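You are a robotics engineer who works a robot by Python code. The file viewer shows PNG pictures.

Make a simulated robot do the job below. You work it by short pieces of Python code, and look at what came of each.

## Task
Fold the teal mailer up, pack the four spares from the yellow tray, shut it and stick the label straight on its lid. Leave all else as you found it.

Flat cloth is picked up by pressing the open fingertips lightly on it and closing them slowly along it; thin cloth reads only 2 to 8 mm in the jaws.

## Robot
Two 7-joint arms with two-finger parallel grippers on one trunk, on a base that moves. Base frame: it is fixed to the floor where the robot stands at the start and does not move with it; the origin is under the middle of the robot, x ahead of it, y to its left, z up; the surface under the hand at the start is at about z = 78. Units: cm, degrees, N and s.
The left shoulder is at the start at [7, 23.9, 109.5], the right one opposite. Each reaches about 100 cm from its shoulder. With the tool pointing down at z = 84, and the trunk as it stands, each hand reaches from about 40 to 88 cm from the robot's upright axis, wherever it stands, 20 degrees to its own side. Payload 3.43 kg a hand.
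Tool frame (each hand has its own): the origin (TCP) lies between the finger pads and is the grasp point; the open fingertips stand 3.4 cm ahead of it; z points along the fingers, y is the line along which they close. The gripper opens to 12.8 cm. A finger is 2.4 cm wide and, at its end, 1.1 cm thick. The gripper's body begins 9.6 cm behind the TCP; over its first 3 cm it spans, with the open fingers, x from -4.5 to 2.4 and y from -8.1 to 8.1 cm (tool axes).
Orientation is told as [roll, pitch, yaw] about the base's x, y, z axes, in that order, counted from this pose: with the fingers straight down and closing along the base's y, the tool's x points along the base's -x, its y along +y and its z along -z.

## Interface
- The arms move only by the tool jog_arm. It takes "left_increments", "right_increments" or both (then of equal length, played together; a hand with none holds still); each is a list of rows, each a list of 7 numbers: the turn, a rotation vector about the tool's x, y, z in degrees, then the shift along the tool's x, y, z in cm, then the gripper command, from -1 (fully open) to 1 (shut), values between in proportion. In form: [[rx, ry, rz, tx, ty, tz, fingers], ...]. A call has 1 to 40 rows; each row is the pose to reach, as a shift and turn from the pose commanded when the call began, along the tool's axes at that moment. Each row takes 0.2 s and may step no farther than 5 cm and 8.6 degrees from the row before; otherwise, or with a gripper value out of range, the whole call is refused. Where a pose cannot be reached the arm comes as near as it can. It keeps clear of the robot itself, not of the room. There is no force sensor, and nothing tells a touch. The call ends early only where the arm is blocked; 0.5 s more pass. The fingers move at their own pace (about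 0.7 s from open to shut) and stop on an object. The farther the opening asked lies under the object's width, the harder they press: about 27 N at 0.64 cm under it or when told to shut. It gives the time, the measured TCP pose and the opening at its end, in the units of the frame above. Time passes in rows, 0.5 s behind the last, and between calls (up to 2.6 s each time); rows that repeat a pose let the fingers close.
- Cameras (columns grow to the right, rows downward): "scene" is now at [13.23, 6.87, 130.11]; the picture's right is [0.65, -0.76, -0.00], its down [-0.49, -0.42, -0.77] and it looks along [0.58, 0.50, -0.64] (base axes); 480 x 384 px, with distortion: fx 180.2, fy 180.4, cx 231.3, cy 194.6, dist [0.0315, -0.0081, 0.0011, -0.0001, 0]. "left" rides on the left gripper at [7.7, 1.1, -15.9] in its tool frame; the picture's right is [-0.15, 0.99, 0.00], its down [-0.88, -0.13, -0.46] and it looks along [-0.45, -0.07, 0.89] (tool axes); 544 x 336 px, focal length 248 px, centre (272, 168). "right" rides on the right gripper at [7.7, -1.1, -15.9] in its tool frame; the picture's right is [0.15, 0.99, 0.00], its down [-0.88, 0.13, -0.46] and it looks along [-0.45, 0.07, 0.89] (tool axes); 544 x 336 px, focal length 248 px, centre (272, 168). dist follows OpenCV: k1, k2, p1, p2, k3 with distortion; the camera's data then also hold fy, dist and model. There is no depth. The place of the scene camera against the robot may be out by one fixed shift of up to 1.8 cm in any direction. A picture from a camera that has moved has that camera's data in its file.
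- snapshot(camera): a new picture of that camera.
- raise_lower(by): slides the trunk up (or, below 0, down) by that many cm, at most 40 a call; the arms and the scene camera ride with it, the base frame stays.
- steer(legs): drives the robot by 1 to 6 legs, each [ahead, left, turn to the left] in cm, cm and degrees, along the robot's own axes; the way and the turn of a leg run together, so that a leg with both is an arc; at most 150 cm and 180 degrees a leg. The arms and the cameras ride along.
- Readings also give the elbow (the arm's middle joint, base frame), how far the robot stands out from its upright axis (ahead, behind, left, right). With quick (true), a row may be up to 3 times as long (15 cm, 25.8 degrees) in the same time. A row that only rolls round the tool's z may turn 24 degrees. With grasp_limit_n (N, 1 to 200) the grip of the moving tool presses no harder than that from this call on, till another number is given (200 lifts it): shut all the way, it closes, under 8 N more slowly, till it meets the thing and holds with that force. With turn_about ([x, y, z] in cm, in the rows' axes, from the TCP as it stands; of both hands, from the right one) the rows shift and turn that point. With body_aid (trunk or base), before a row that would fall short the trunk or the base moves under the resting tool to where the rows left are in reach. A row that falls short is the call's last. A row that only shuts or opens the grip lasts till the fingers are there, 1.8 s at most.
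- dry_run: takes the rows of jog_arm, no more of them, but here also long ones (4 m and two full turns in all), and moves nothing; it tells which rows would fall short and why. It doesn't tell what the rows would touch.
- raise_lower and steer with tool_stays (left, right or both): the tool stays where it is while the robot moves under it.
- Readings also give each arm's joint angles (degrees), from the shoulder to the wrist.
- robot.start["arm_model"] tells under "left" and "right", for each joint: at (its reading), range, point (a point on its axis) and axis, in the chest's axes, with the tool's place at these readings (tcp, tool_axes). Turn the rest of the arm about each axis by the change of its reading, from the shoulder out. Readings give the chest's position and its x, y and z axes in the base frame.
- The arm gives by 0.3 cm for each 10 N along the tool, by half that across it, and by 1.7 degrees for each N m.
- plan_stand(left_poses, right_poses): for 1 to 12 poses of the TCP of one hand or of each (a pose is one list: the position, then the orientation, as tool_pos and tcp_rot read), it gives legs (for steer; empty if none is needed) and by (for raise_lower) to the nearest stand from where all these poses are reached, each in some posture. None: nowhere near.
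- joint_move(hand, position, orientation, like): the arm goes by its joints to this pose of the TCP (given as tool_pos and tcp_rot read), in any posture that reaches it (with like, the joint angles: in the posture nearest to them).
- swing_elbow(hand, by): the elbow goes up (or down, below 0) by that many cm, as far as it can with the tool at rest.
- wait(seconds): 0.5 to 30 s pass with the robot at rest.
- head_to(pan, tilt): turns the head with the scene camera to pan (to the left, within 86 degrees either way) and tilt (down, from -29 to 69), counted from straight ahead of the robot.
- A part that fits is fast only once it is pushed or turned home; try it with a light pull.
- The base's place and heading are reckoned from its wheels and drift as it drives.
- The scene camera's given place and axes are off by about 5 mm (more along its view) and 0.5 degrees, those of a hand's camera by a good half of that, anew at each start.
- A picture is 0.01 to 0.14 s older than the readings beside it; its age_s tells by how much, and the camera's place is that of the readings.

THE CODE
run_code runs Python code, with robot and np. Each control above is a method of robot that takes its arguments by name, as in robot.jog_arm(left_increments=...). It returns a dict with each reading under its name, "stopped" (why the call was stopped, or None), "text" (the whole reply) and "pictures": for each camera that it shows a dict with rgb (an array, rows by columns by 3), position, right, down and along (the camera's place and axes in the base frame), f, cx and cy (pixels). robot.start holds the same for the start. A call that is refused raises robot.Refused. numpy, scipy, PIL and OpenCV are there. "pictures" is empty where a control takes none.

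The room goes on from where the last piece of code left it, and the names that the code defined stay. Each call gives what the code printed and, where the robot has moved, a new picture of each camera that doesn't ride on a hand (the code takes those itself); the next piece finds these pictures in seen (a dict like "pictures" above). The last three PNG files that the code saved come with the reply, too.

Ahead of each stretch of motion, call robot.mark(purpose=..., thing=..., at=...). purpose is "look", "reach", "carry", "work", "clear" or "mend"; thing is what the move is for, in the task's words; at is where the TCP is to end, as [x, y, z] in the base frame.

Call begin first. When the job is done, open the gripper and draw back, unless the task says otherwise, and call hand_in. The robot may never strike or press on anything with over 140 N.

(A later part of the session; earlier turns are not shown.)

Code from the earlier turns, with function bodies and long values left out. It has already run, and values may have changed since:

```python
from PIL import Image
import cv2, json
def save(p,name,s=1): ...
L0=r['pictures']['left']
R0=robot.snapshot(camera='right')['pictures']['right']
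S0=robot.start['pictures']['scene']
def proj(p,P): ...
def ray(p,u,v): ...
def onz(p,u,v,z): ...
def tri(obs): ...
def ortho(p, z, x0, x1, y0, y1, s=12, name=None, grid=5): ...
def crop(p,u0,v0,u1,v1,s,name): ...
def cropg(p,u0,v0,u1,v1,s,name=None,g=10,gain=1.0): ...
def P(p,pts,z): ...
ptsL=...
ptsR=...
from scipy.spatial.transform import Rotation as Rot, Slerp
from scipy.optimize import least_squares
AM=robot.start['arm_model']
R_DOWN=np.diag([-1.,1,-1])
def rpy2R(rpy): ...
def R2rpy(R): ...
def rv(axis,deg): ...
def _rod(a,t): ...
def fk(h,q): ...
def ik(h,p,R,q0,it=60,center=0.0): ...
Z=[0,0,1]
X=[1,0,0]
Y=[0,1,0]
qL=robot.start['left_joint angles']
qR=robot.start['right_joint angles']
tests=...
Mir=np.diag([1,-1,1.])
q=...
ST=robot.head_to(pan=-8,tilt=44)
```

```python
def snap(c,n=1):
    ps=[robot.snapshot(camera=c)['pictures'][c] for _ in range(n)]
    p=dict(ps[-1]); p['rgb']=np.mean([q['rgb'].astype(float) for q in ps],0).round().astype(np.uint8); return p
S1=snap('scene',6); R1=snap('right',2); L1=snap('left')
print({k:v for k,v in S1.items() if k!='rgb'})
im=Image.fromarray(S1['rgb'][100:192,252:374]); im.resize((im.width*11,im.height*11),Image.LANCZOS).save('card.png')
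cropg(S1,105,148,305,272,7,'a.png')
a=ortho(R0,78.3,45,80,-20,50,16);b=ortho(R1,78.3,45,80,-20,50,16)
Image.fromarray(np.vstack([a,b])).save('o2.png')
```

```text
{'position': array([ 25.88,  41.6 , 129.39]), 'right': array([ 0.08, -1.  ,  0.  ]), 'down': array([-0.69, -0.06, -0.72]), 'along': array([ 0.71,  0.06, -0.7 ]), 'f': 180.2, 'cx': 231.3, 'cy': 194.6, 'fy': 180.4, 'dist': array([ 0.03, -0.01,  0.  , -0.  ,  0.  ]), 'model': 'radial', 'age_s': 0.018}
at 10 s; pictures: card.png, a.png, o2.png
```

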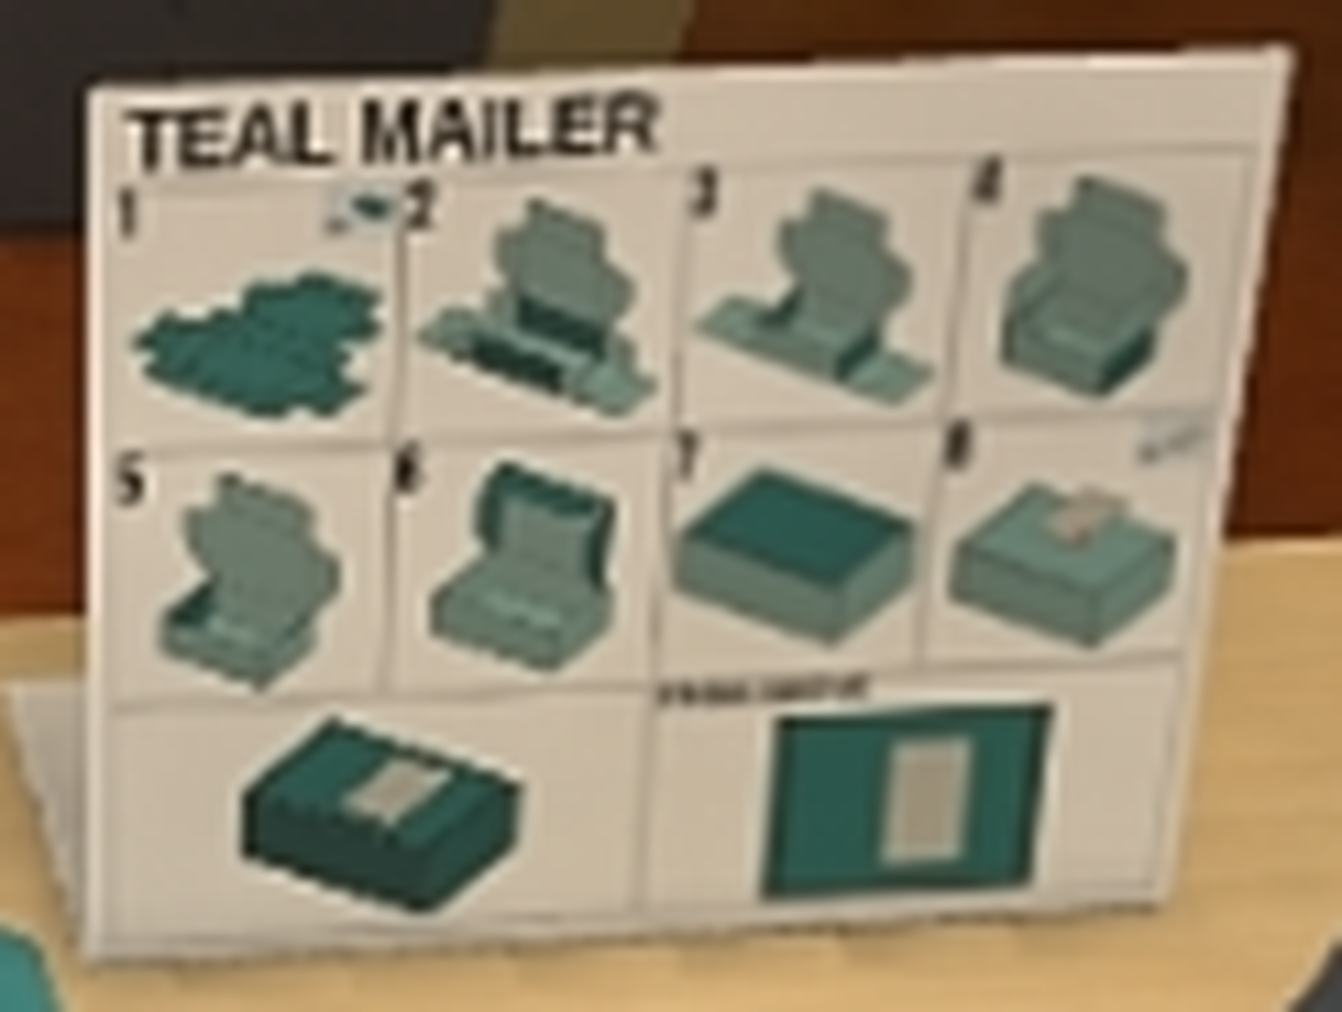

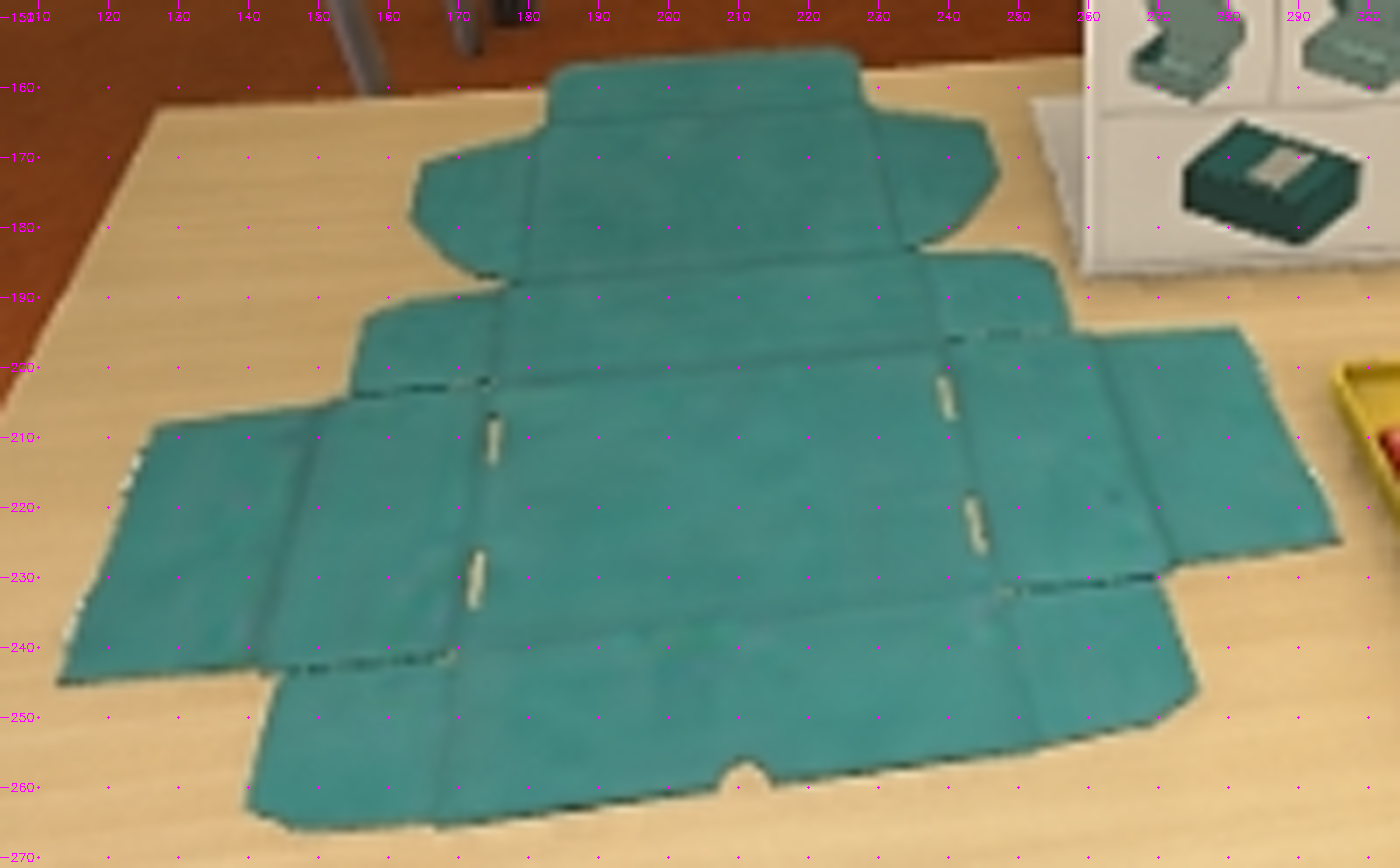

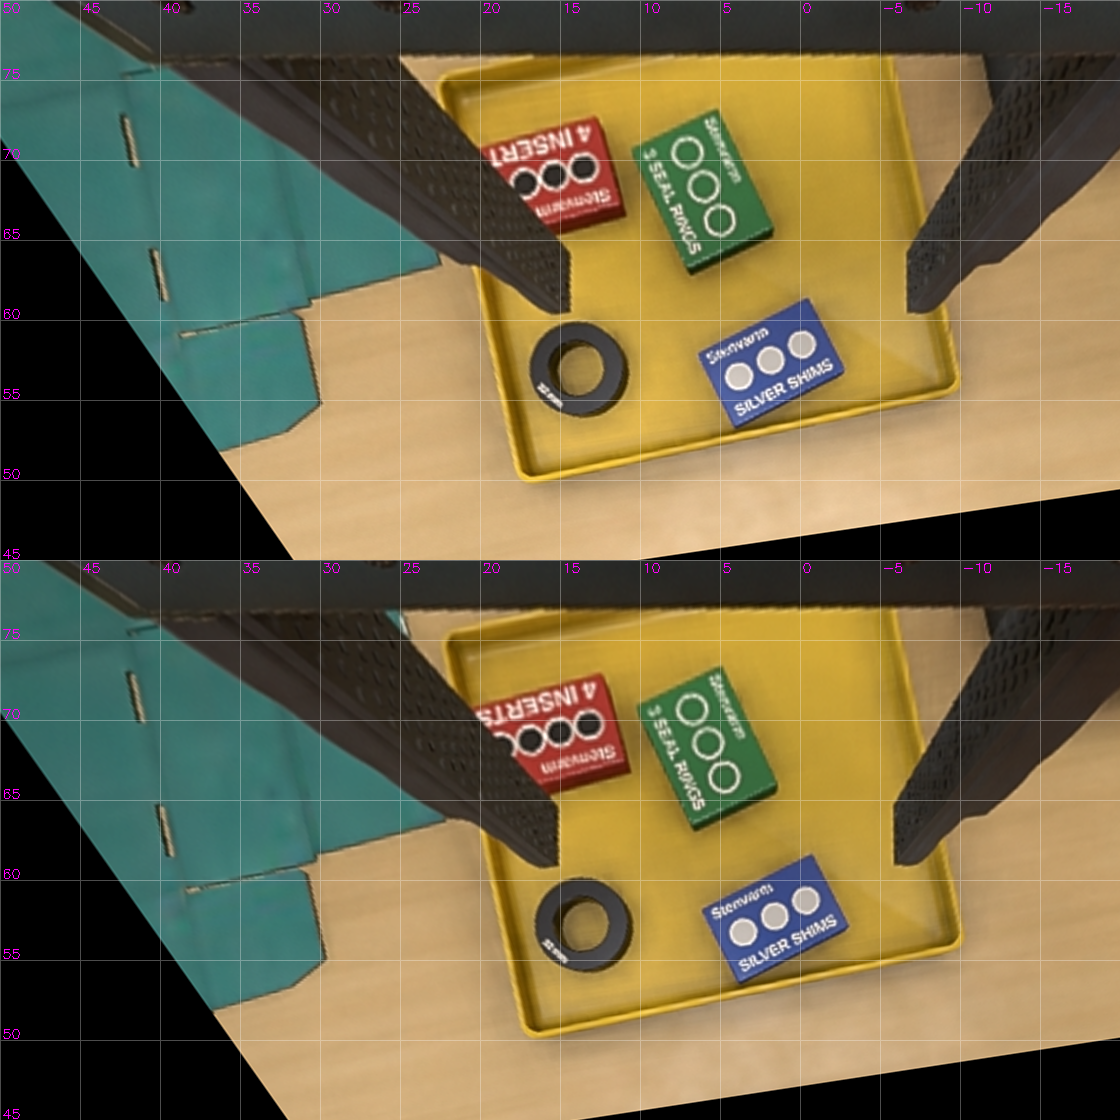

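```python
W_O=np.array([64.58,52.17,0]); W_R=rv(Z,12.55)
def toW(p): return (np.asarray(p,float)-W_O)@W_R
def toB(p): return np.asarray(p,float)@W_R.T+W_O
def camW(p,O=None):
    q=dict(p); q['position']=(p['position']-(W_O if O is None else O))@W_R
    for k in ('right','down','along'): q[k]=p[k]@W_R
    return q
L0w=camW(L0,np.array([64.35,52.48,0]));R0w=camW(R0,np.array([64.35,52.48,0]));R1w=camW(R1);S1w=camW(S1)
P(L0w,ptsL,78.35);print();P(R0w,ptsR,78.35)
```

```text
fr_corner [ -8.31 -12.23  78.35]
slotR1a [ -6.01 -11.88  78.35]
slotR1b [ -2.69 -11.95  78.35]
slotL1a [-6.01 11.85 78.35]
slotL1b [-2.72 11.82 78.35]
slotL2a [ 2.51 11.86 78.35]
slotL2b [ 5.82 11.81 78.35]
notchR [-16.16  -1.19  78.35]
notchL [-16.16   1.17  78.35]
frontL [-16.15  12.17  78.35]
earL1 [-15.66  17.24  78.35]
earL2 [-14.41  19.83  78.35]
earL3 [-8.77 19.77 78.35]
sideLtop [-8.33 20.55 78.35]
innerL_front [-7.64 29.08 78.35]
tab1a [-5.8  29.41 78.35]
tab1b [-2.93 29.38 78.35]
tab2a [ 2.83 29.39 78.35]
tab2b [ 5.71 29.4  78.35]
innerL_back [ 7.4  29.01 78.35]

fr_corner [ -8.21 -12.2   78.35]
slotR1a [ -5.9  -11.85  78.35]
slotR1b [ -2.56 -11.86  78.35]
slotR2a [  2.67 -11.87  78.35]
slotR2b [  6.03 -11.83  78.35]
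br_corner [  8.35 -12.19  78.35]
earR1 [-15.49 -17.53  78.35]
earR2 [-14.29 -20.04  78.35]
earR3 [ -8.8  -19.95  78.35]
sideRtop [ -8.18 -20.77  78.35]
innerR_front [ -7.42 -29.19  78.35]
at 10 s; pictures: none, as the robot has not moved
```

```python
ZT=78.35
pw=[(-5.95,11.85),(-2.65,11.85),(2.6,11.85),(5.92,11.85),(-5.95,-11.85),(-2.65,-11.85),(2.6,-11.85),(5.92,-11.85),(-7.5,29.12),(7.5,29.12),(-7.5,-29.12),(7.5,-29.12),(-14.35,19.93),(-14.35,-19.93),(-16.15,1.18),(-16.15,-1.18)]
px=[(172.2,234.5),(173,226.3),(174.8,213.8),(175.3,207.3),(245,226.8),(243,218.7),(240.6,207.3),(239.2,201),(112.7,245.3),(126.3,208.5),(296.2,225),(281.3,194.3),(139.6,263),(275.7,246),(207,260.3),(214.7,259.5)]
pw3=np.c_[np.array(pw),np.full(len(pw),ZT)]
def adj(p,x):
    q=dict(p); Rr=Rot.from_rotvec(np.radians(x[3:6])).as_matrix(); q['position']=p['position']+x[:3]
    for k in ('right','down','along'): q[k]=Rr@p[k]
    return q
f=lambda x: np.r_[(proj(adj(S1w,x),pw3)-px).ravel()/0.3,x[:3]/1.2,x[3:]/0.5]
sol=least_squares(f,np.zeros(6)); SADJ=sol.x; print(SADJ, np.round(f(SADJ)[:-6]*0.3,1))
def SW(p): return adj(camW(p),SADJ)
S1c=SW(S1)
ortho(S1c,ZT,-22,44,-36,36,17,'a.png',grid=2)
# card
cc=[(259.5,186.8),(358,182),(369,104),(259.6,107.4)]
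print(onz(S1c,*cc[0],78.2),onz(S1c,*cc[1],78.2),onz(S1c,251.7,161.8,78.2))
Hh=cv2.getPerspectiveTransform(np.float32(cc),np.float32([(0,900),(1260,900),(1260,0),(0,0)]))
Image.fromarray(cv2.warpPerspective(S1['rgb'],Hh,(1260,900),flags=cv2.INTER_LANCZOS4)).save('card.png')
```

```text
[-0.86 -0.31 -1.28 -0.39 -0.    0.03] [-0.  -0.1  0.2 -0.3 -0.2  0.1  0.2 -0.3 -0.2 -0.3  0.  -0.  -0.1  0.2 -0.2  0.  -0.1  0.2  0.4 -0.1 -0.2 -0.1 -0.1 -0.1 -0.2  0.2  0.3  0.3 -0.2  0.2  0.3
 -0.1]
[ 13.08 -21.7   78.2 ] [ 10.82 -63.99  78.2 ] [ 31.49 -22.4   78.2 ]
at 10 s; pictures: a.png, card.png
```

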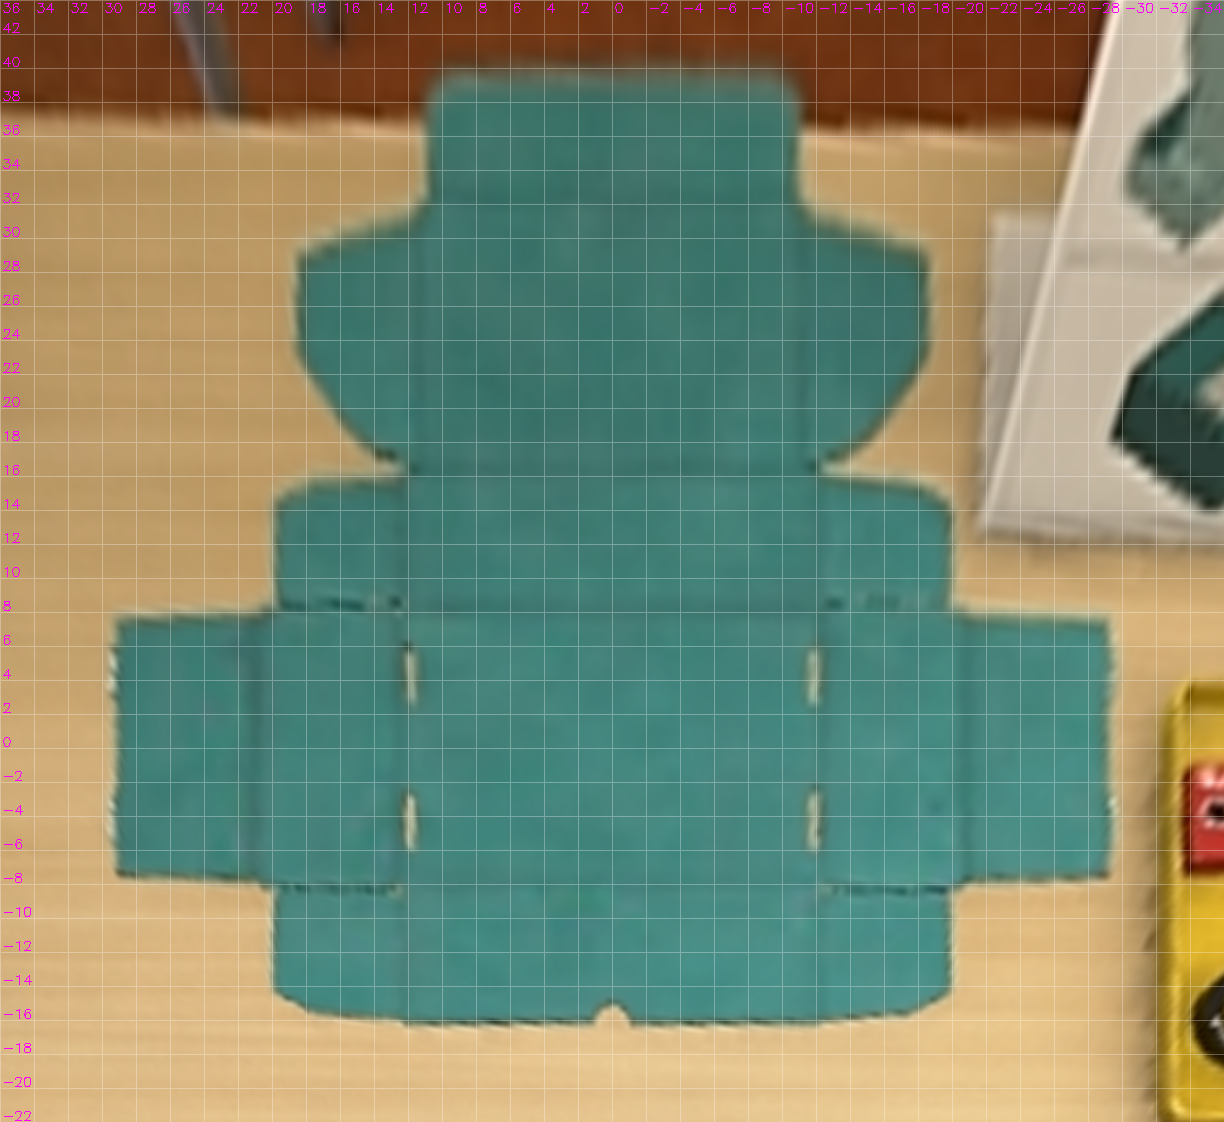

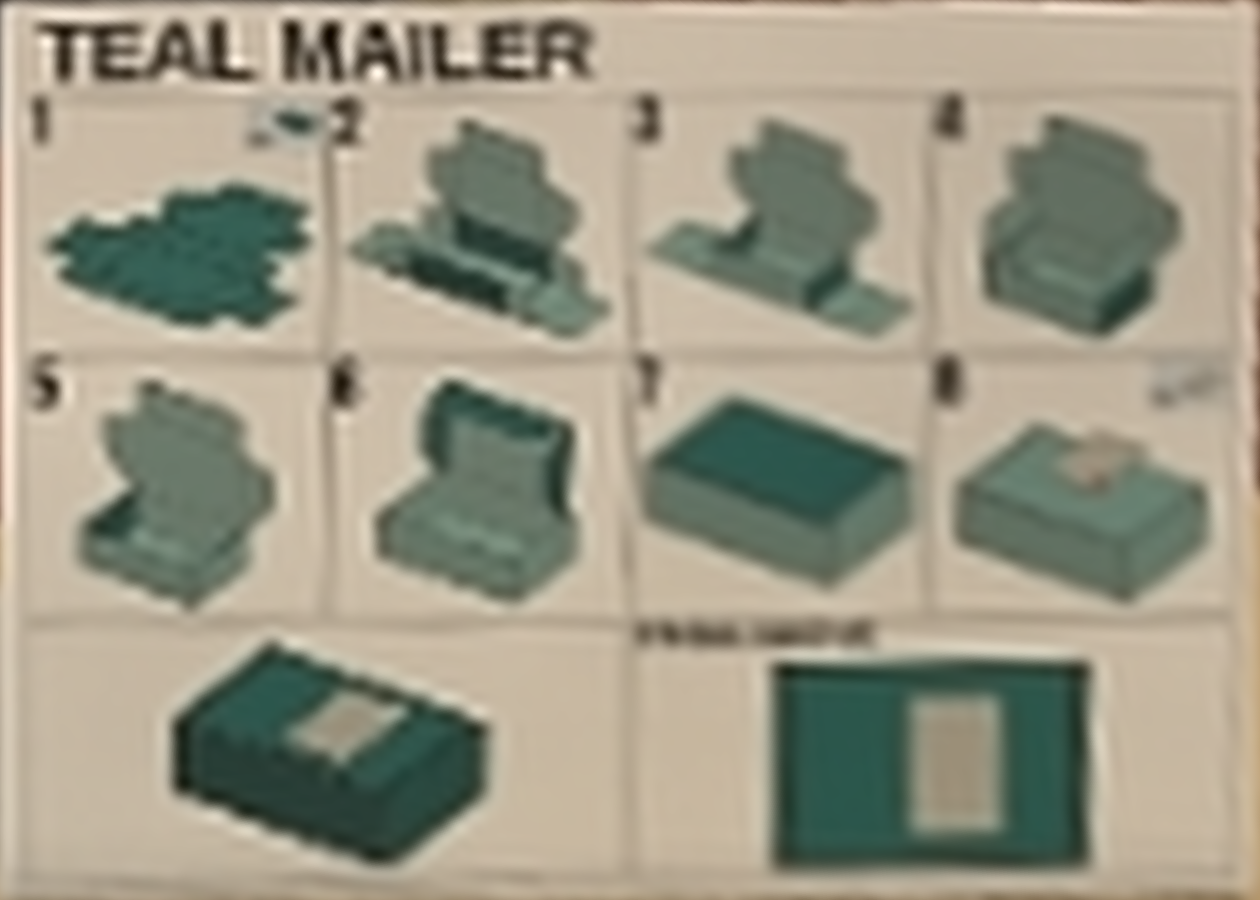

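```python
HS=('left','right')
def meas(h,st=None):
    st=st or ST
    return toW(st[h+'_tool_pos']), W_R.T@rpy2R(st[h+'_tcp_rot'])
CMD={h:[*meas(h),12.8] for h in HS}
def ori(yaw=0,ta=0,tb=0):
    # yaw about z first, then lean: ta>0 fingers point toward +a, tb>0 fingers point toward +b
    return rv(X,tb)@rv(Y,-ta)@rv(Z,yaw)@R_DOWN
def tip(p,R,y=0,x=0):
    # TCP for a fingertip point (tool x,y, 3.4 ahead) at p
    return np.asarray(p,float)-R@np.array([x,y,3.4])
def ang(R1,R2): return np.degrees(np.linalg.norm(Rot.from_matrix(R1.T@R2).as_rotvec()))
def dense(h,wps,v=4.0,w=7.0,blend=0.0,start=None):
    pts=[list(start or CMD[h])]
    for q in wps:
        q=list(q)+[None]*(4-len(q)); l=pts[-1]
        pts.append([l[0] if q[0] is None else np.array(q[0],float), l[1] if q[1] is None else q[1], l[2] if q[2] is None else q[2], q[3]])
    T=[0]
    for a,b in zip(pts,pts[1:]):
        T.append(T[-1]+max(np.linalg.norm(b[0]-a[0])/(b[3] or v),ang(a[1],b[1])/w,abs(a[2]-b[2])/6,0.05))
    T=np.array(T); sl=Slerp(T,Rot.from_matrix([p[1] for p in pts])); Pp=np.array([p[0] for p in pts]); G=np.array([p[2] for p in pts],float)
    def f(t):
        b=min(blend,t,T[-1]-t); ts=np.clip(t+np.linspace(-b,b,9),0,T[-1])
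        return [np.array([np.interp(ts,T,Pp[:,i]).mean() for i in range(3)]), sl(ts).mean().as_matrix(), np.interp(t,T,G)]
    return T[-1],f
def ease(n,r=1.5):
    t=(np.arange(n)+0.5); s=np.minimum(1,np.minimum(t,n-t)/r+0.15); return np.cumsum(s)/s.sum(), s.sum()
def plan(left=None,right=None,v=4.0,w=7.0,blend=1.0):
    D={h:dense(h,wp,v,w,blend) for h,wp in (('left',left),('right',right)) if wp}
    Tm=max(d[0] for d in D.values()); n=1
    while ease(n)[1]<Tm: n+=1
    s=ease(n)[0]
    return {h:[d[1](min(x*d[0],d[0])) for x in s] for h,d in D.items()}
def rows(h,poses,c=None):
    p0,R0_,_=c or CMD[h]
    return [[*map(float,np.degrees(Rot.from_matrix(R0_.T@R).as_rotvec())),*map(float,R0_.T@(p-p0)),float(np.clip(1-2*g/12.8,-1,1))] for p,R,g in poses]
def pad(PL):
    n=max(len(v) for v in PL.values()); return {h:v+[v[-1]]*(n-len(v)) for h,v in PL.items()}
def dry(PL):
    PL=pad(PL); n=len(next(iter(PL.values()))); idx=list(range(n)) if n<=40 else list(np.linspace(0,n-1,40).round().astype(int))
    r=robot.dry_run(**{h+'_increments':rows(h,[v[i] for i in idx]) for h,v in PL.items()}); print(n,'rows;',r['text']); return r
def status():
    for h in HS:
        p,R=meas(h); e=np.degrees(Rot.from_matrix(R@CMD[h][1].T).as_rotvec())
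        print(h,'p',p,'err',p-CMD[h][0],'rot err',np.round(e,1),'w',ST[h+'_width'],'q',np.round(ST[h+'_joint angles']).astype(int),'elb',np.round(toW(ST[h+'_elbow'])))
    print('t',ST['time_s'],'chest z',ST['chest position'][2])
def run(PL,**kw):
    global ST
    PL=pad(PL); n=len(next(iter(PL.values())))
    for i in range(0,n,40):
        ST=robot.jog_arm(**{h+'_increments':rows(h,v[i:i+40]) for h,v in PL.items()},**kw)
        for h,v in PL.items(): CMD[h]=list(v[i:i+40][-1])
        if ST['stopped']:
            print('STOPPED',ST['stopped'],ST['text']); status(); return False
    extra=[l for l in ST['text'].split('\n') if not any(l.startswith(k) for k in ('time_s','left_','right_','trunk tr','robot x','stands','chest','head'))]
    if extra: print(extra)
    status(); return True
def mark(purpose,thing,p): robot.mark(purpose=purpose,thing=thing,at=[round(float(x),1) for x in toB(p)])
status()
RL=ori(-90,ta=1.5)
PL=plan(left=[([-9.9,9,ZT+12],RL,12.8),([-9.9,9,ZT+3.4+1.0],RL,12.8,2.5)],right=[([1,-12,ZT+13],ori(0),7),([1,-6.5,ZT+7],ori(0),7),([1,-6.5,ZT+3.4+0.6],ori(0),7,2)])
dry(PL)
```

```text
left p [-9.34 51.02 99.28] err [0. 0. 0.] rot err [0. 0. 0.] w 12.8 q [  74   78  -48  111   96 -115   33] elb [-37.  65. 108.]
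right p [-16.56 -45.82  93.73] err [0. 0. 0.] rot err [0. 0. 0.] w 12.79 q [  72   87  -56  131  -80  102 -122] elb [-42. -67. 109.]
t 10.4 chest z 109.53
17 rows; every row is in reach
at 10 s; pictures: scene
```

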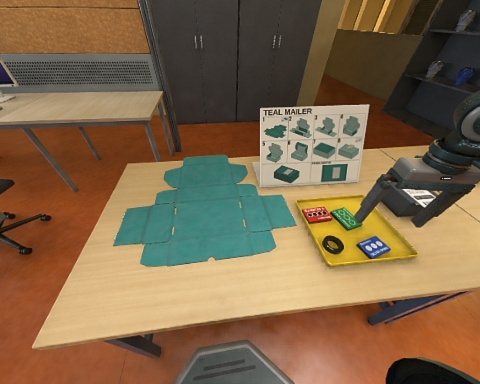

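```python
PL=plan(left=[([-10.2,9,ZT+12],RL,12.8),([-10.2,9,ZT+3.4+0.9],RL,12.8,2.5)],right=[([1,-12,ZT+13],ori(0),7),([1,-6.5,ZT+7],ori(0),7),([1,-6.5,ZT+3.4+0.6],ori(0),7,2)])
mark('reach','teal mailer: base and front wall',[-10.2,9,ZT+4.3])
run(PL)
def look(names=('left','right'),s=2.5):
    global Lp,Rp,Sp
    if 'left' in names: Lp=camW(snap('left',2)); save(Lp,'l.png',s)
    if 'right' in names: Rp=camW(snap('right',2)); save(Rp,'r.png',s)
    Sp=SW(snap('scene',3))
look()
```

```text
["left joints allow a turn about the tool's z of: [180.0, -160.0]", "right joints allow a turn about the tool's z of: [270.0, -70.0]"]
left p [-10.55   9.05  82.67] err [-0.35  0.05  0.02] rot err [0.2 0.  0.3] w 12.8 q [ 82  31 -86 130  83 -95   8] elb [-10.  43. 104.]
right p [ 0.83 -6.49 82.21] err [-0.17  0.01 -0.14] rot err [0.1 0.  0.1] w 7.01 q [ 82  25 -85 106 -97  94 -99] elb [ -8. -39. 104.]
t 15.3 chest z 109.45
at 15 s; pictures: scene, l.png, r.png
```

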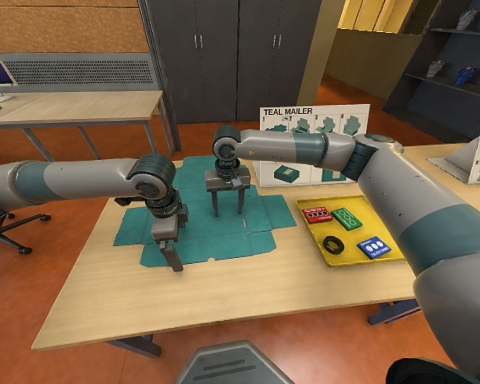

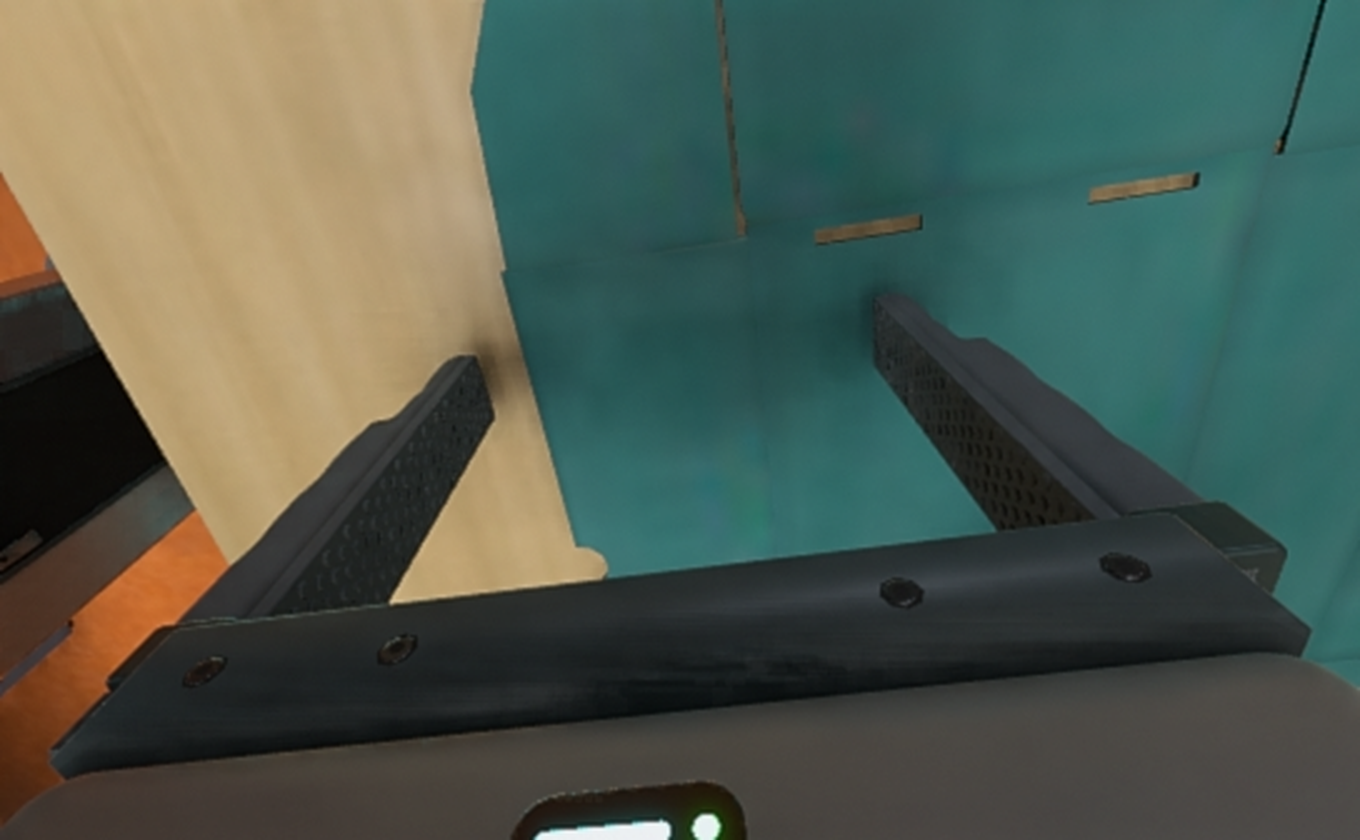

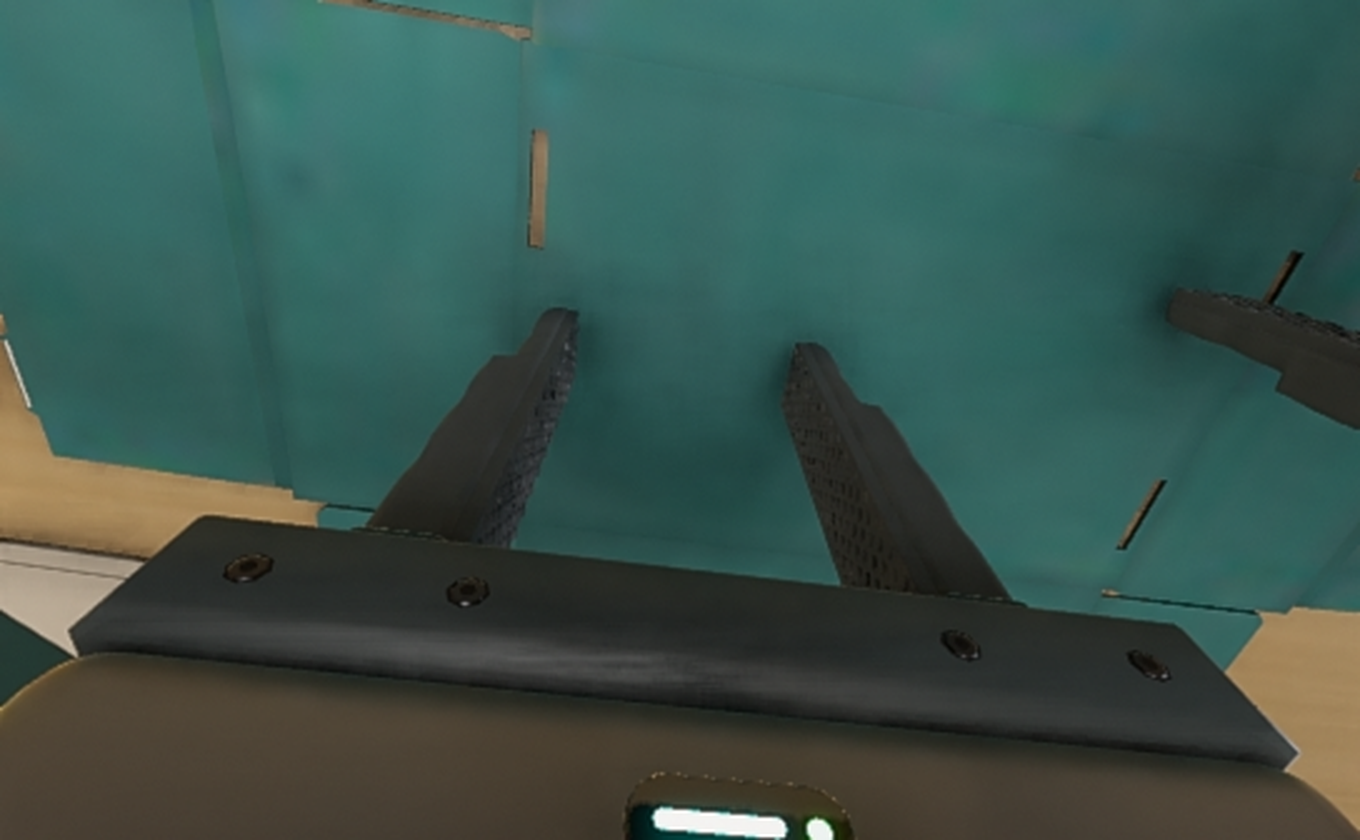

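```python
def resync(h,k=1.0):
    p,R=meas(h); CMD[h][0]=CMD[h][0]+k*(p-CMD[h][0]); CMD[h][1]=Slerp([0,1],Rot.from_matrix([CMD[h][1],R]))(k).as_matrix()
resync('left',0.85);resync('right',0.7)
A0,B0=8.1,12.45
def T4(R=np.eye(3),t=(0,0,0)):
    M=np.eye(4);M[:3,:3]=R;M[:3,3]=t;return M
def hinge(pt,axis,deg):
    R=rv(axis,deg);pt=np.array(pt,float);return T4(R,pt-R@pt)
BOX=dict(a=0,b=0,yaw=0,front=0,back=0,lid=0,tuck=0,dL=0,dR=0,efL=0,efR=0,ebL=0,ebR=0,oL=0,oR=0,iL=0,iR=0)
def panels(B):
    out={};M0=T4(rv(Z,B['yaw']),(B['a'],B['b'],ZT+B.get('dz',0)))@hinge((0,0,0),Y,B.get('pitch',0))@hinge((0,0,0),X,B.get('roll',0))
    def add(n,M,pts): out[n]=(np.c_[np.array(pts,float),np.zeros(len(pts)),np.ones(len(pts))]@M.T)[:,:3]
    add('base',M0,[(-A0,-B0),(A0,-B0),(A0,B0),(-A0,B0)])
    Mf=M0@hinge((-A0,0,0),Y,B['front']);add('front',Mf,[(-A0,-12.2),(-16.15,-12.2),(-16.15,-1.18),(-15,0),(-16.15,1.18),(-16.15,12.2),(-A0,12.2)])
    Mb=M0@hinge((A0,0,0),Y,-B['back']);add('back',Mb,[(A0,-12.2),(16.3,-12.2),(16.3,12.2),(A0,12.2)])
    Ml=Mb@hinge((16.3,0,0),Y,-B['lid']);add('lid',Ml,[(16.3,-11.2),(32.2,-11.2),(32.2,11.2),(16.3,11.2)])
    Mt=Ml@hinge((32.2,0,0),Y,-B['tuck']);add('tuck',Mt,[(32.2,-11.1),(38,-11.1),(39.3,-10.5),(39.8,-9.3),(39.8,9.3),(39.3,10.5),(38,11.1),(32.2,11.1)])
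    for s,k in ((1,'L'),(-1,'R')):
        m=lambda pts:[(x,s*y) for x,y in pts]
        add('slot1'+k,M0,m([(-5.95,11.62),(-2.65,11.62),(-2.65,12.08),(-5.95,12.08)]));add('slot2'+k,M0,m([(5.95,11.62),(2.65,11.62),(2.65,12.08),(5.95,12.08)]))
        add('ef'+k,Mf@hinge((0,s*12.2,0),X,s*B['ef'+k]),m([(-8.45,12.2),(-8.45,19.6),(-8.8,19.9),(-14.35,19.9),(-15.6,17.4),(-16.0,12.2)]))
        add('eb'+k,Mb@hinge((0,s*12.2,0),X,s*B['eb'+k]),m([(8.45,12.2),(8.45,19.6),(8.8,19.9),(14.35,19.9),(15.6,17.4),(16.0,12.2)]))
        add('d'+k,Ml@hinge((0,s*11.2,0),X,s*B['d'+k]),m([(16.7,11.2),(17.8,14.3),(20,16.6),(23.2,18.6),(29,18.6),(31.4,11.2)]))
        Mo=M0@hinge((0,s*B0,0),X,s*B['o'+k]);add('o'+k,Mo,m([(-8.25,B0),(-8.25,20.65),(8.25,20.65),(8.25,B0)]))
        Mi=Mo@hinge((0,s*20.65,0),X,s*B['i'+k]/2)@hinge((0,s*21.2,0),X,s*B['i'+k]/2)
        add('i'+k,Mi,m([(-7.9,21.2),(-7.5,29.1),(-5.75,29.1),(-5.75,29.4),(-2.9,29.4),(-2.9,29.1),(2.9,29.1),(2.9,29.4),(5.75,29.4),(5.75,29.1),(7.5,29.1),(7.9,21.2)]))
    return out
def overlay(p,B,s=2.5,box=None,name=None,only=None,extra=(),gain=1.0):
    u0,v0,u1,v1=box or (0,0,p['rgb'].shape[1],p['rgb'].shape[0])
    im=cv2.resize(p['rgb'][v0:v1,u0:u1],None,fx=s,fy=s,interpolation=cv2.INTER_CUBIC)
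    im=np.clip(im*float(gain),0,255).astype(np.uint8)
    items=[(n,q) for n,q in panels(B).items() if only is None or n in only]+[('x',np.array(e,float)) for e in extra]
    for n,q in items:
        for a,b in zip(q,np.roll(q,-1,0)):
            k=max(2,int(np.linalg.norm(b-a)*2.5)); uv=proj(p,np.linspace(a,b,k))
            for u,v in uv:
                if abs(u)<3000 and abs(v)<3000: cv2.circle(im,(int(round((u-u0+.5)*s-.5)),int(round((v-v0+.5)*s-.5))),1,(255,255,0) if n=='x' else (255,60,255),-1)
    if name: Image.fromarray(im).save(name)
    return im
def pads(h):
    p,R=meas(h);w=ST[h+'_width']/2
    return [[p+R@np.array([x,s*w,z]) for x,z in ((-1.2,3.4),(1.2,3.4),(1.2,0),(-1.2,0))] for s in (1,-1)]
overlay(Lp,BOX,3.5,(150,0,544,260),'a.png',extra=pads('left'))
overlay(Rp,BOX,2.5,None,'b.png',extra=pads('right')+pads('left'))
```

```text
at 15 s; pictures: a.png, b.png
```

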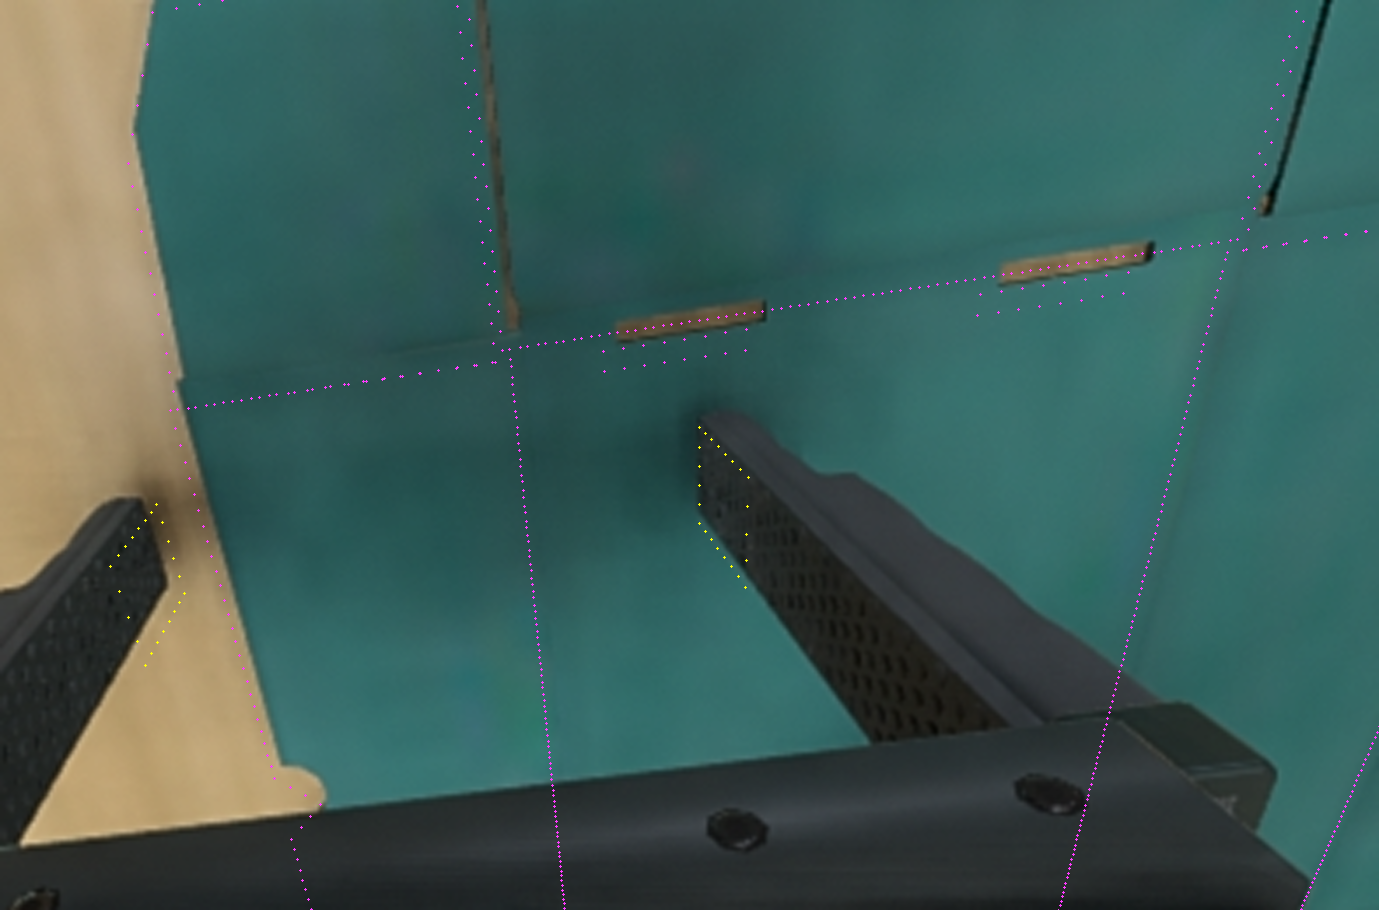

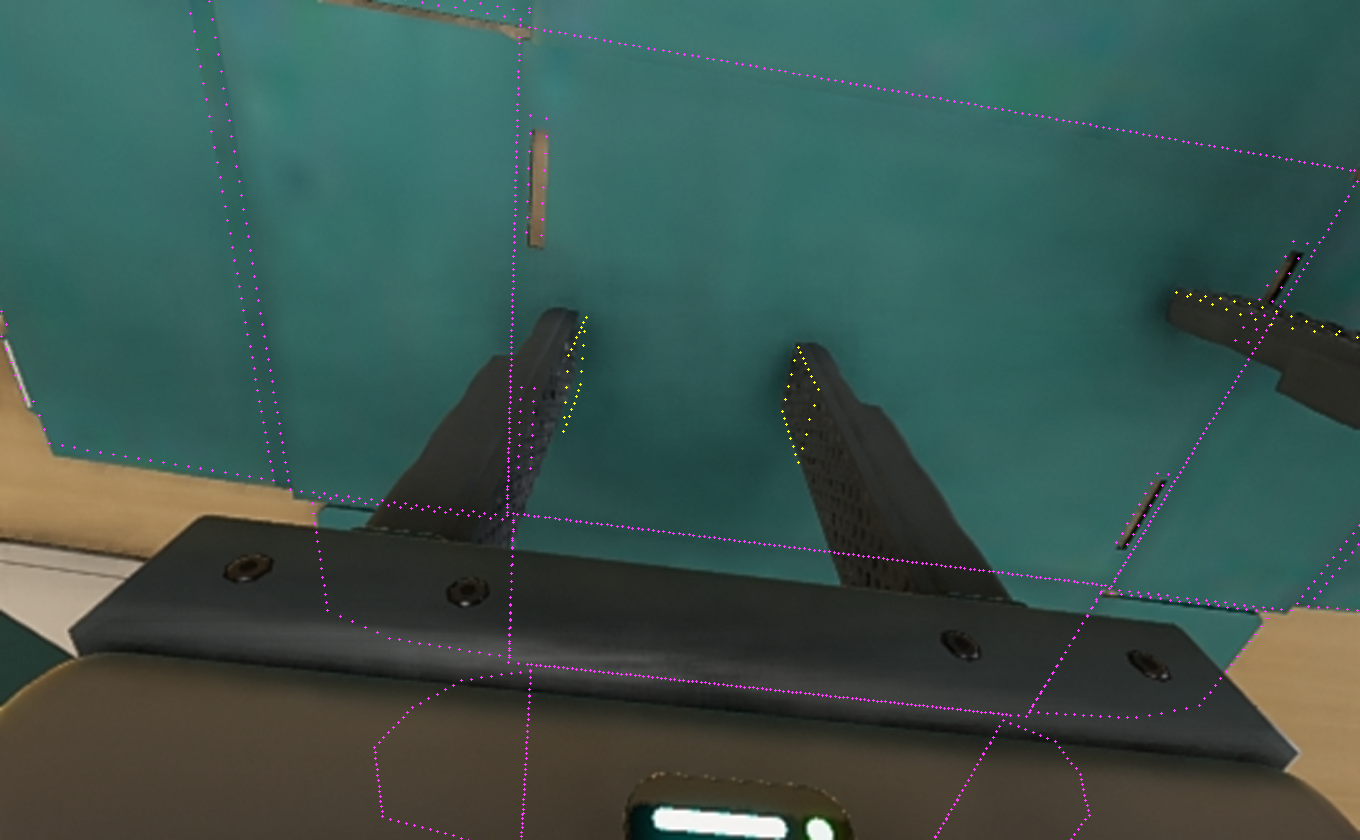

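```python
def fitcam(p,st,h,obs):
    pp,R=np.array(st[h+'_tool_pos']),rpy2R(st[h+'_tcp_rot'])
    f=lambda x:(proj(p,np.array([pp+R@np.array([xx*x[3],s*x[2],3.4]) for s,xx in ((-1,1),(-1,-1),(1,1),(1,-1))]))+x[:2]-obs).ravel()
    s=least_squares(f,[0,0,6.4,1.2]);print(h,s.x,s.fun);return s.x[:2]
cropg(R0,170,105,210,160,12,'a.png',g=5);cropg(R0,330,130,375,180,12,'b.png',g=5)
CADJ={'left':fitcam(L0,robot.start,'left',np.array([(190,142.3),(197.5,166.5),(349.3,118.7),(349.5,146)])),
 'right':fitcam(R0,robot.start,'right',np.array([(194.3,119),(194.2,146),(352.8,142.3),(345.3,165.7)]))}
mark('reach','teal mailer: base and front wall',[-9.8,9,ZT+3.2])
run(plan(left=[([-9.8,9,ZT+3.4+0.4],RL,12.8),([-9.8,9,ZT+3.4-0.2],RL,12.8)],right=[([1,-6.5,ZT+3.4-0.3],ori(0),7)],v=0.35,blend=0))
```

```text
left [-1.82 -2.79  6.56  1.16] [-0.18 -0.54  0.09 -0.09  0.1   0.56 -0.02  0.07]
right [ 0.29 -1.51  6.57  1.15] [-0.01  0.51 -0.03 -0.22  0.08 -0.52 -0.03  0.23]
["left joints allow a turn about the tool's z of: [180.0, -170.0]", "right joints allow a turn about the tool's z of: [270.0, -70.0]"]
left p [-9.54  9.01 81.64] err [0.26 0.01 0.09] rot err [ 0.2  0.1 -0. ] w 12.8 q [ 81  31 -86 128  81 -94   6] elb [-10.  43. 103.]
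right p [ 1.06 -6.57 81.72] err [ 0.06 -0.07  0.27] rot err [ 0.  -0.1  0.1] w 7.0 q [ 82  25 -85 106 -97  93 -99] elb [ -8. -39. 104.]
t 16.7 chest z 109.46
at 17 s; pictures: scene, a.png, b.png
```

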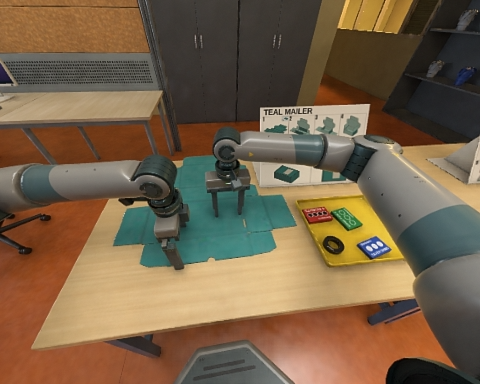

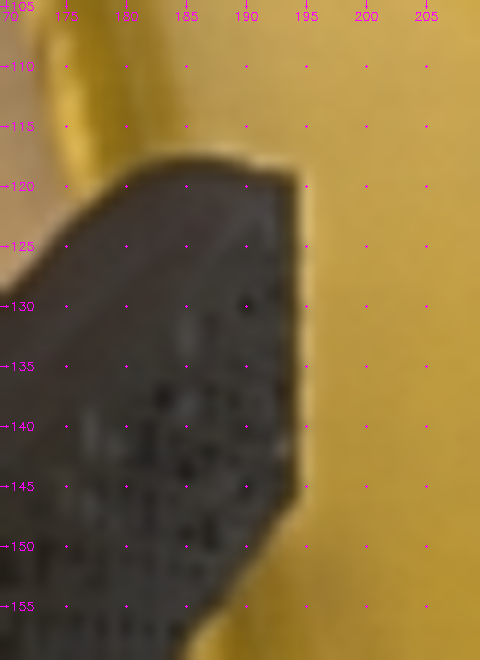

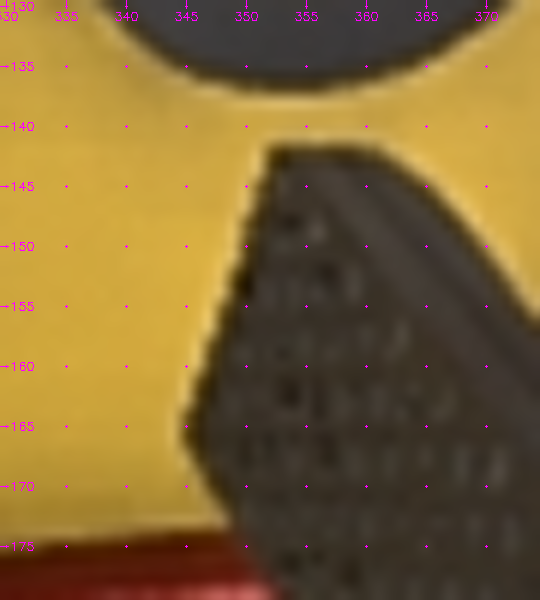

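```python
def camH(h,n=2):
    p=snap(h,n); q=camW(p); q['cx']+=CADJ[h][0]; q['cy']+=CADJ[h][1]; return q
def look(names=('left','right'),s=2.5):
    global Lp,Rp,Sp
    if 'left' in names: Lp=camH('left'); save(Lp,'l.png',s)
    if 'right' in names: Rp=camH('right'); save(Rp,'r.png',s)
    Sp=SW(snap('scene',3))
look(())
Lp=camH('left')
p,R=meas('left'); print('cam now',Lp['position'],'from reading',p+R@np.array([7.7,1.1,-15.9]))
cropg(Lp,160,110,240,200,10,'a.png',g=5,gain=1.4)
cropg(Lp,320,70,400,170,9,'b.png',g=5,gain=1.4)
# undo the mistaken resync
CMD['left'][0]=CMD['left'][0]+0.85*np.array([0.35,-0.05,-0.02]); CMD['right'][0]=CMD['right'][0]+0.7*np.array([0.17,-0.01,0.14])
CMD['left'][1]=Rot.from_rotvec(-0.85*np.radians([0.2,0,0.3])).as_matrix()@CMD['left'][1]
status()
```

```text
cam now [-8.78 16.72 97.55] from reading [-8.82 16.65 97.59]
left p [-9.54  9.01 81.64] err [-0.04  0.05  0.11] rot err [0.4 0.1 0.2] w 12.8 q [ 81  31 -86 128  81 -94   6] elb [-10.  43. 103.]
right p [ 1.06 -6.57 81.72] err [-0.06 -0.06  0.17] rot err [ 0.  -0.1  0.1] w 7.0 q [ 82  25 -85 106 -97  93 -99] elb [ -8. -39. 104.]
t 16.7 chest z 109.46
at 17 s; pictures: a.png, b.png
```

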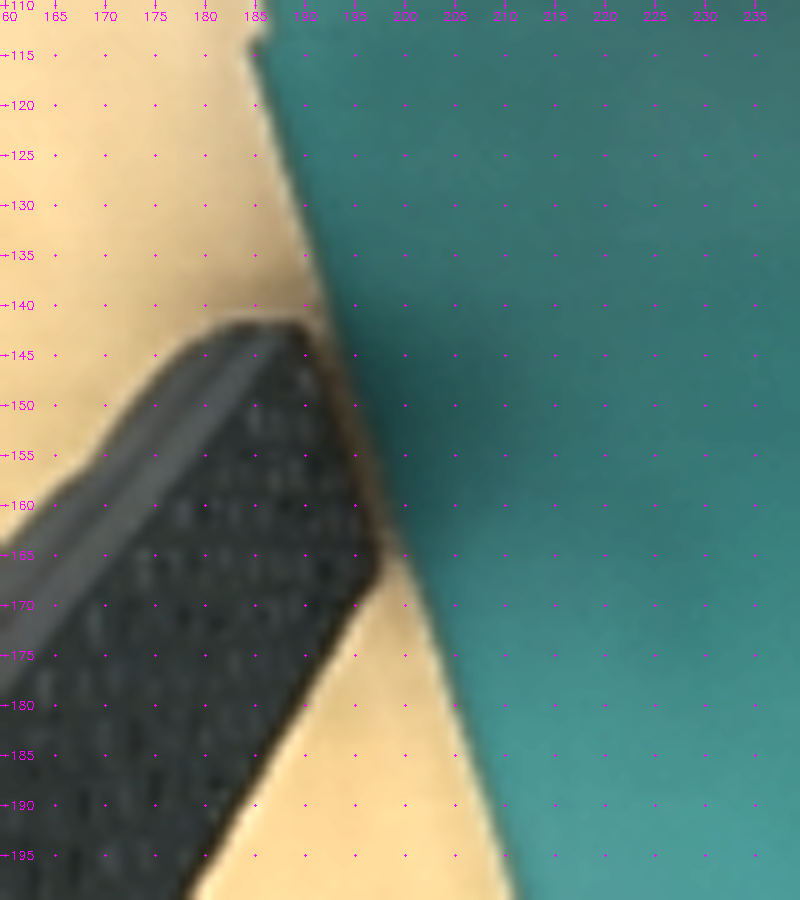

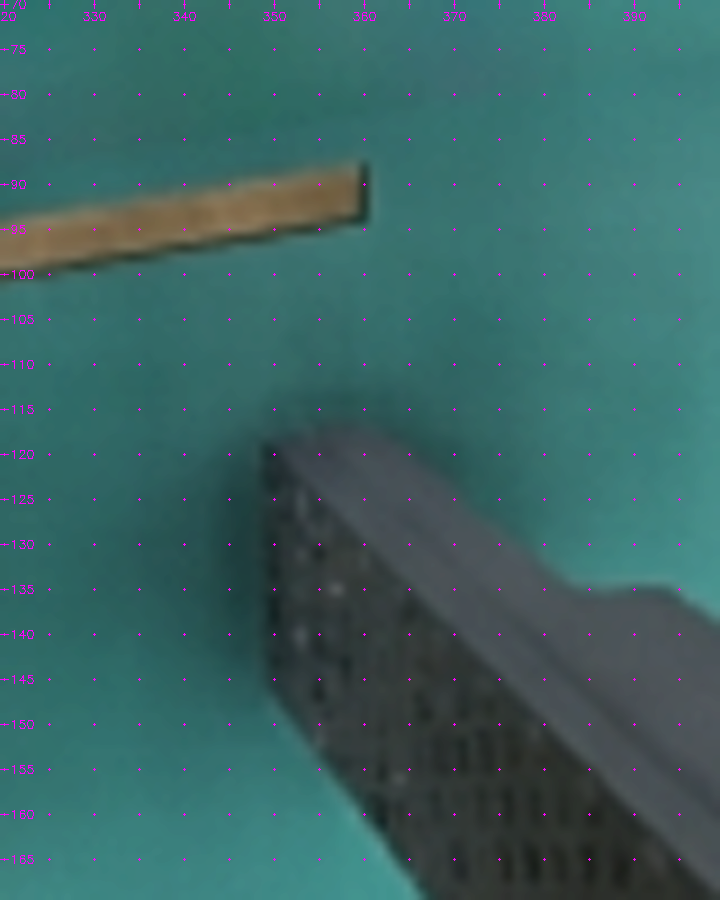

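```python
def at(h,d=(0,0,0),g=None,R=None): return [CMD[h][0]+np.array(d,float),CMD[h][1] if R is None else R,CMD[h][2] if g is None else g]
mark('work','teal mailer: front wall',CMD['left'][0])
run({'right':[at('right',(0,0,-0.35))]})
run({'left':[at('left',g=6)]*3},grasp_limit_n=4)
Lp=camH('left'); cropg(Lp,150,70,400,230,5,'a.png',g=10,gain=1.3)
```

```text
["right joints allow a turn about the tool's z of: [270.0, -70.0]"]
left p [-9.57  9.01 81.65] err [-0.07  0.06  0.12] rot err [0.4 0.1 0.2] w 12.8 q [ 81  31 -86 128  81 -94   6] elb [-10.  43. 103.]
right p [ 1.06 -6.57 81.71] err [-0.06 -0.06  0.51] rot err [ 0.  -0.1  0.1] w 7.0 q [ 82  25 -85 106 -97  93 -99] elb [ -8. -39. 104.]
t 17.1 chest z 109.4
["left joints allow a turn about the tool's z of: [180.0, -170.0]"]
left p [-9.84  9.1  81.51] err [-0.33  0.15 -0.02] rot err [ 0.4  0.2 -0.1] w 11.83 q [ 81  31 -86 128  82 -94   5] elb [-10.  42. 103.]
right p [ 1.07 -6.59 81.71] err [-0.05 -0.08  0.51] rot err [-0.  -0.2 -0. ] w 7.0 q [ 82  25 -85 106 -97  93 -99] elb [ -8. -39. 104.]
t 22.7 chest z 109.39
at 24 s; pictures: scene, a.png
```

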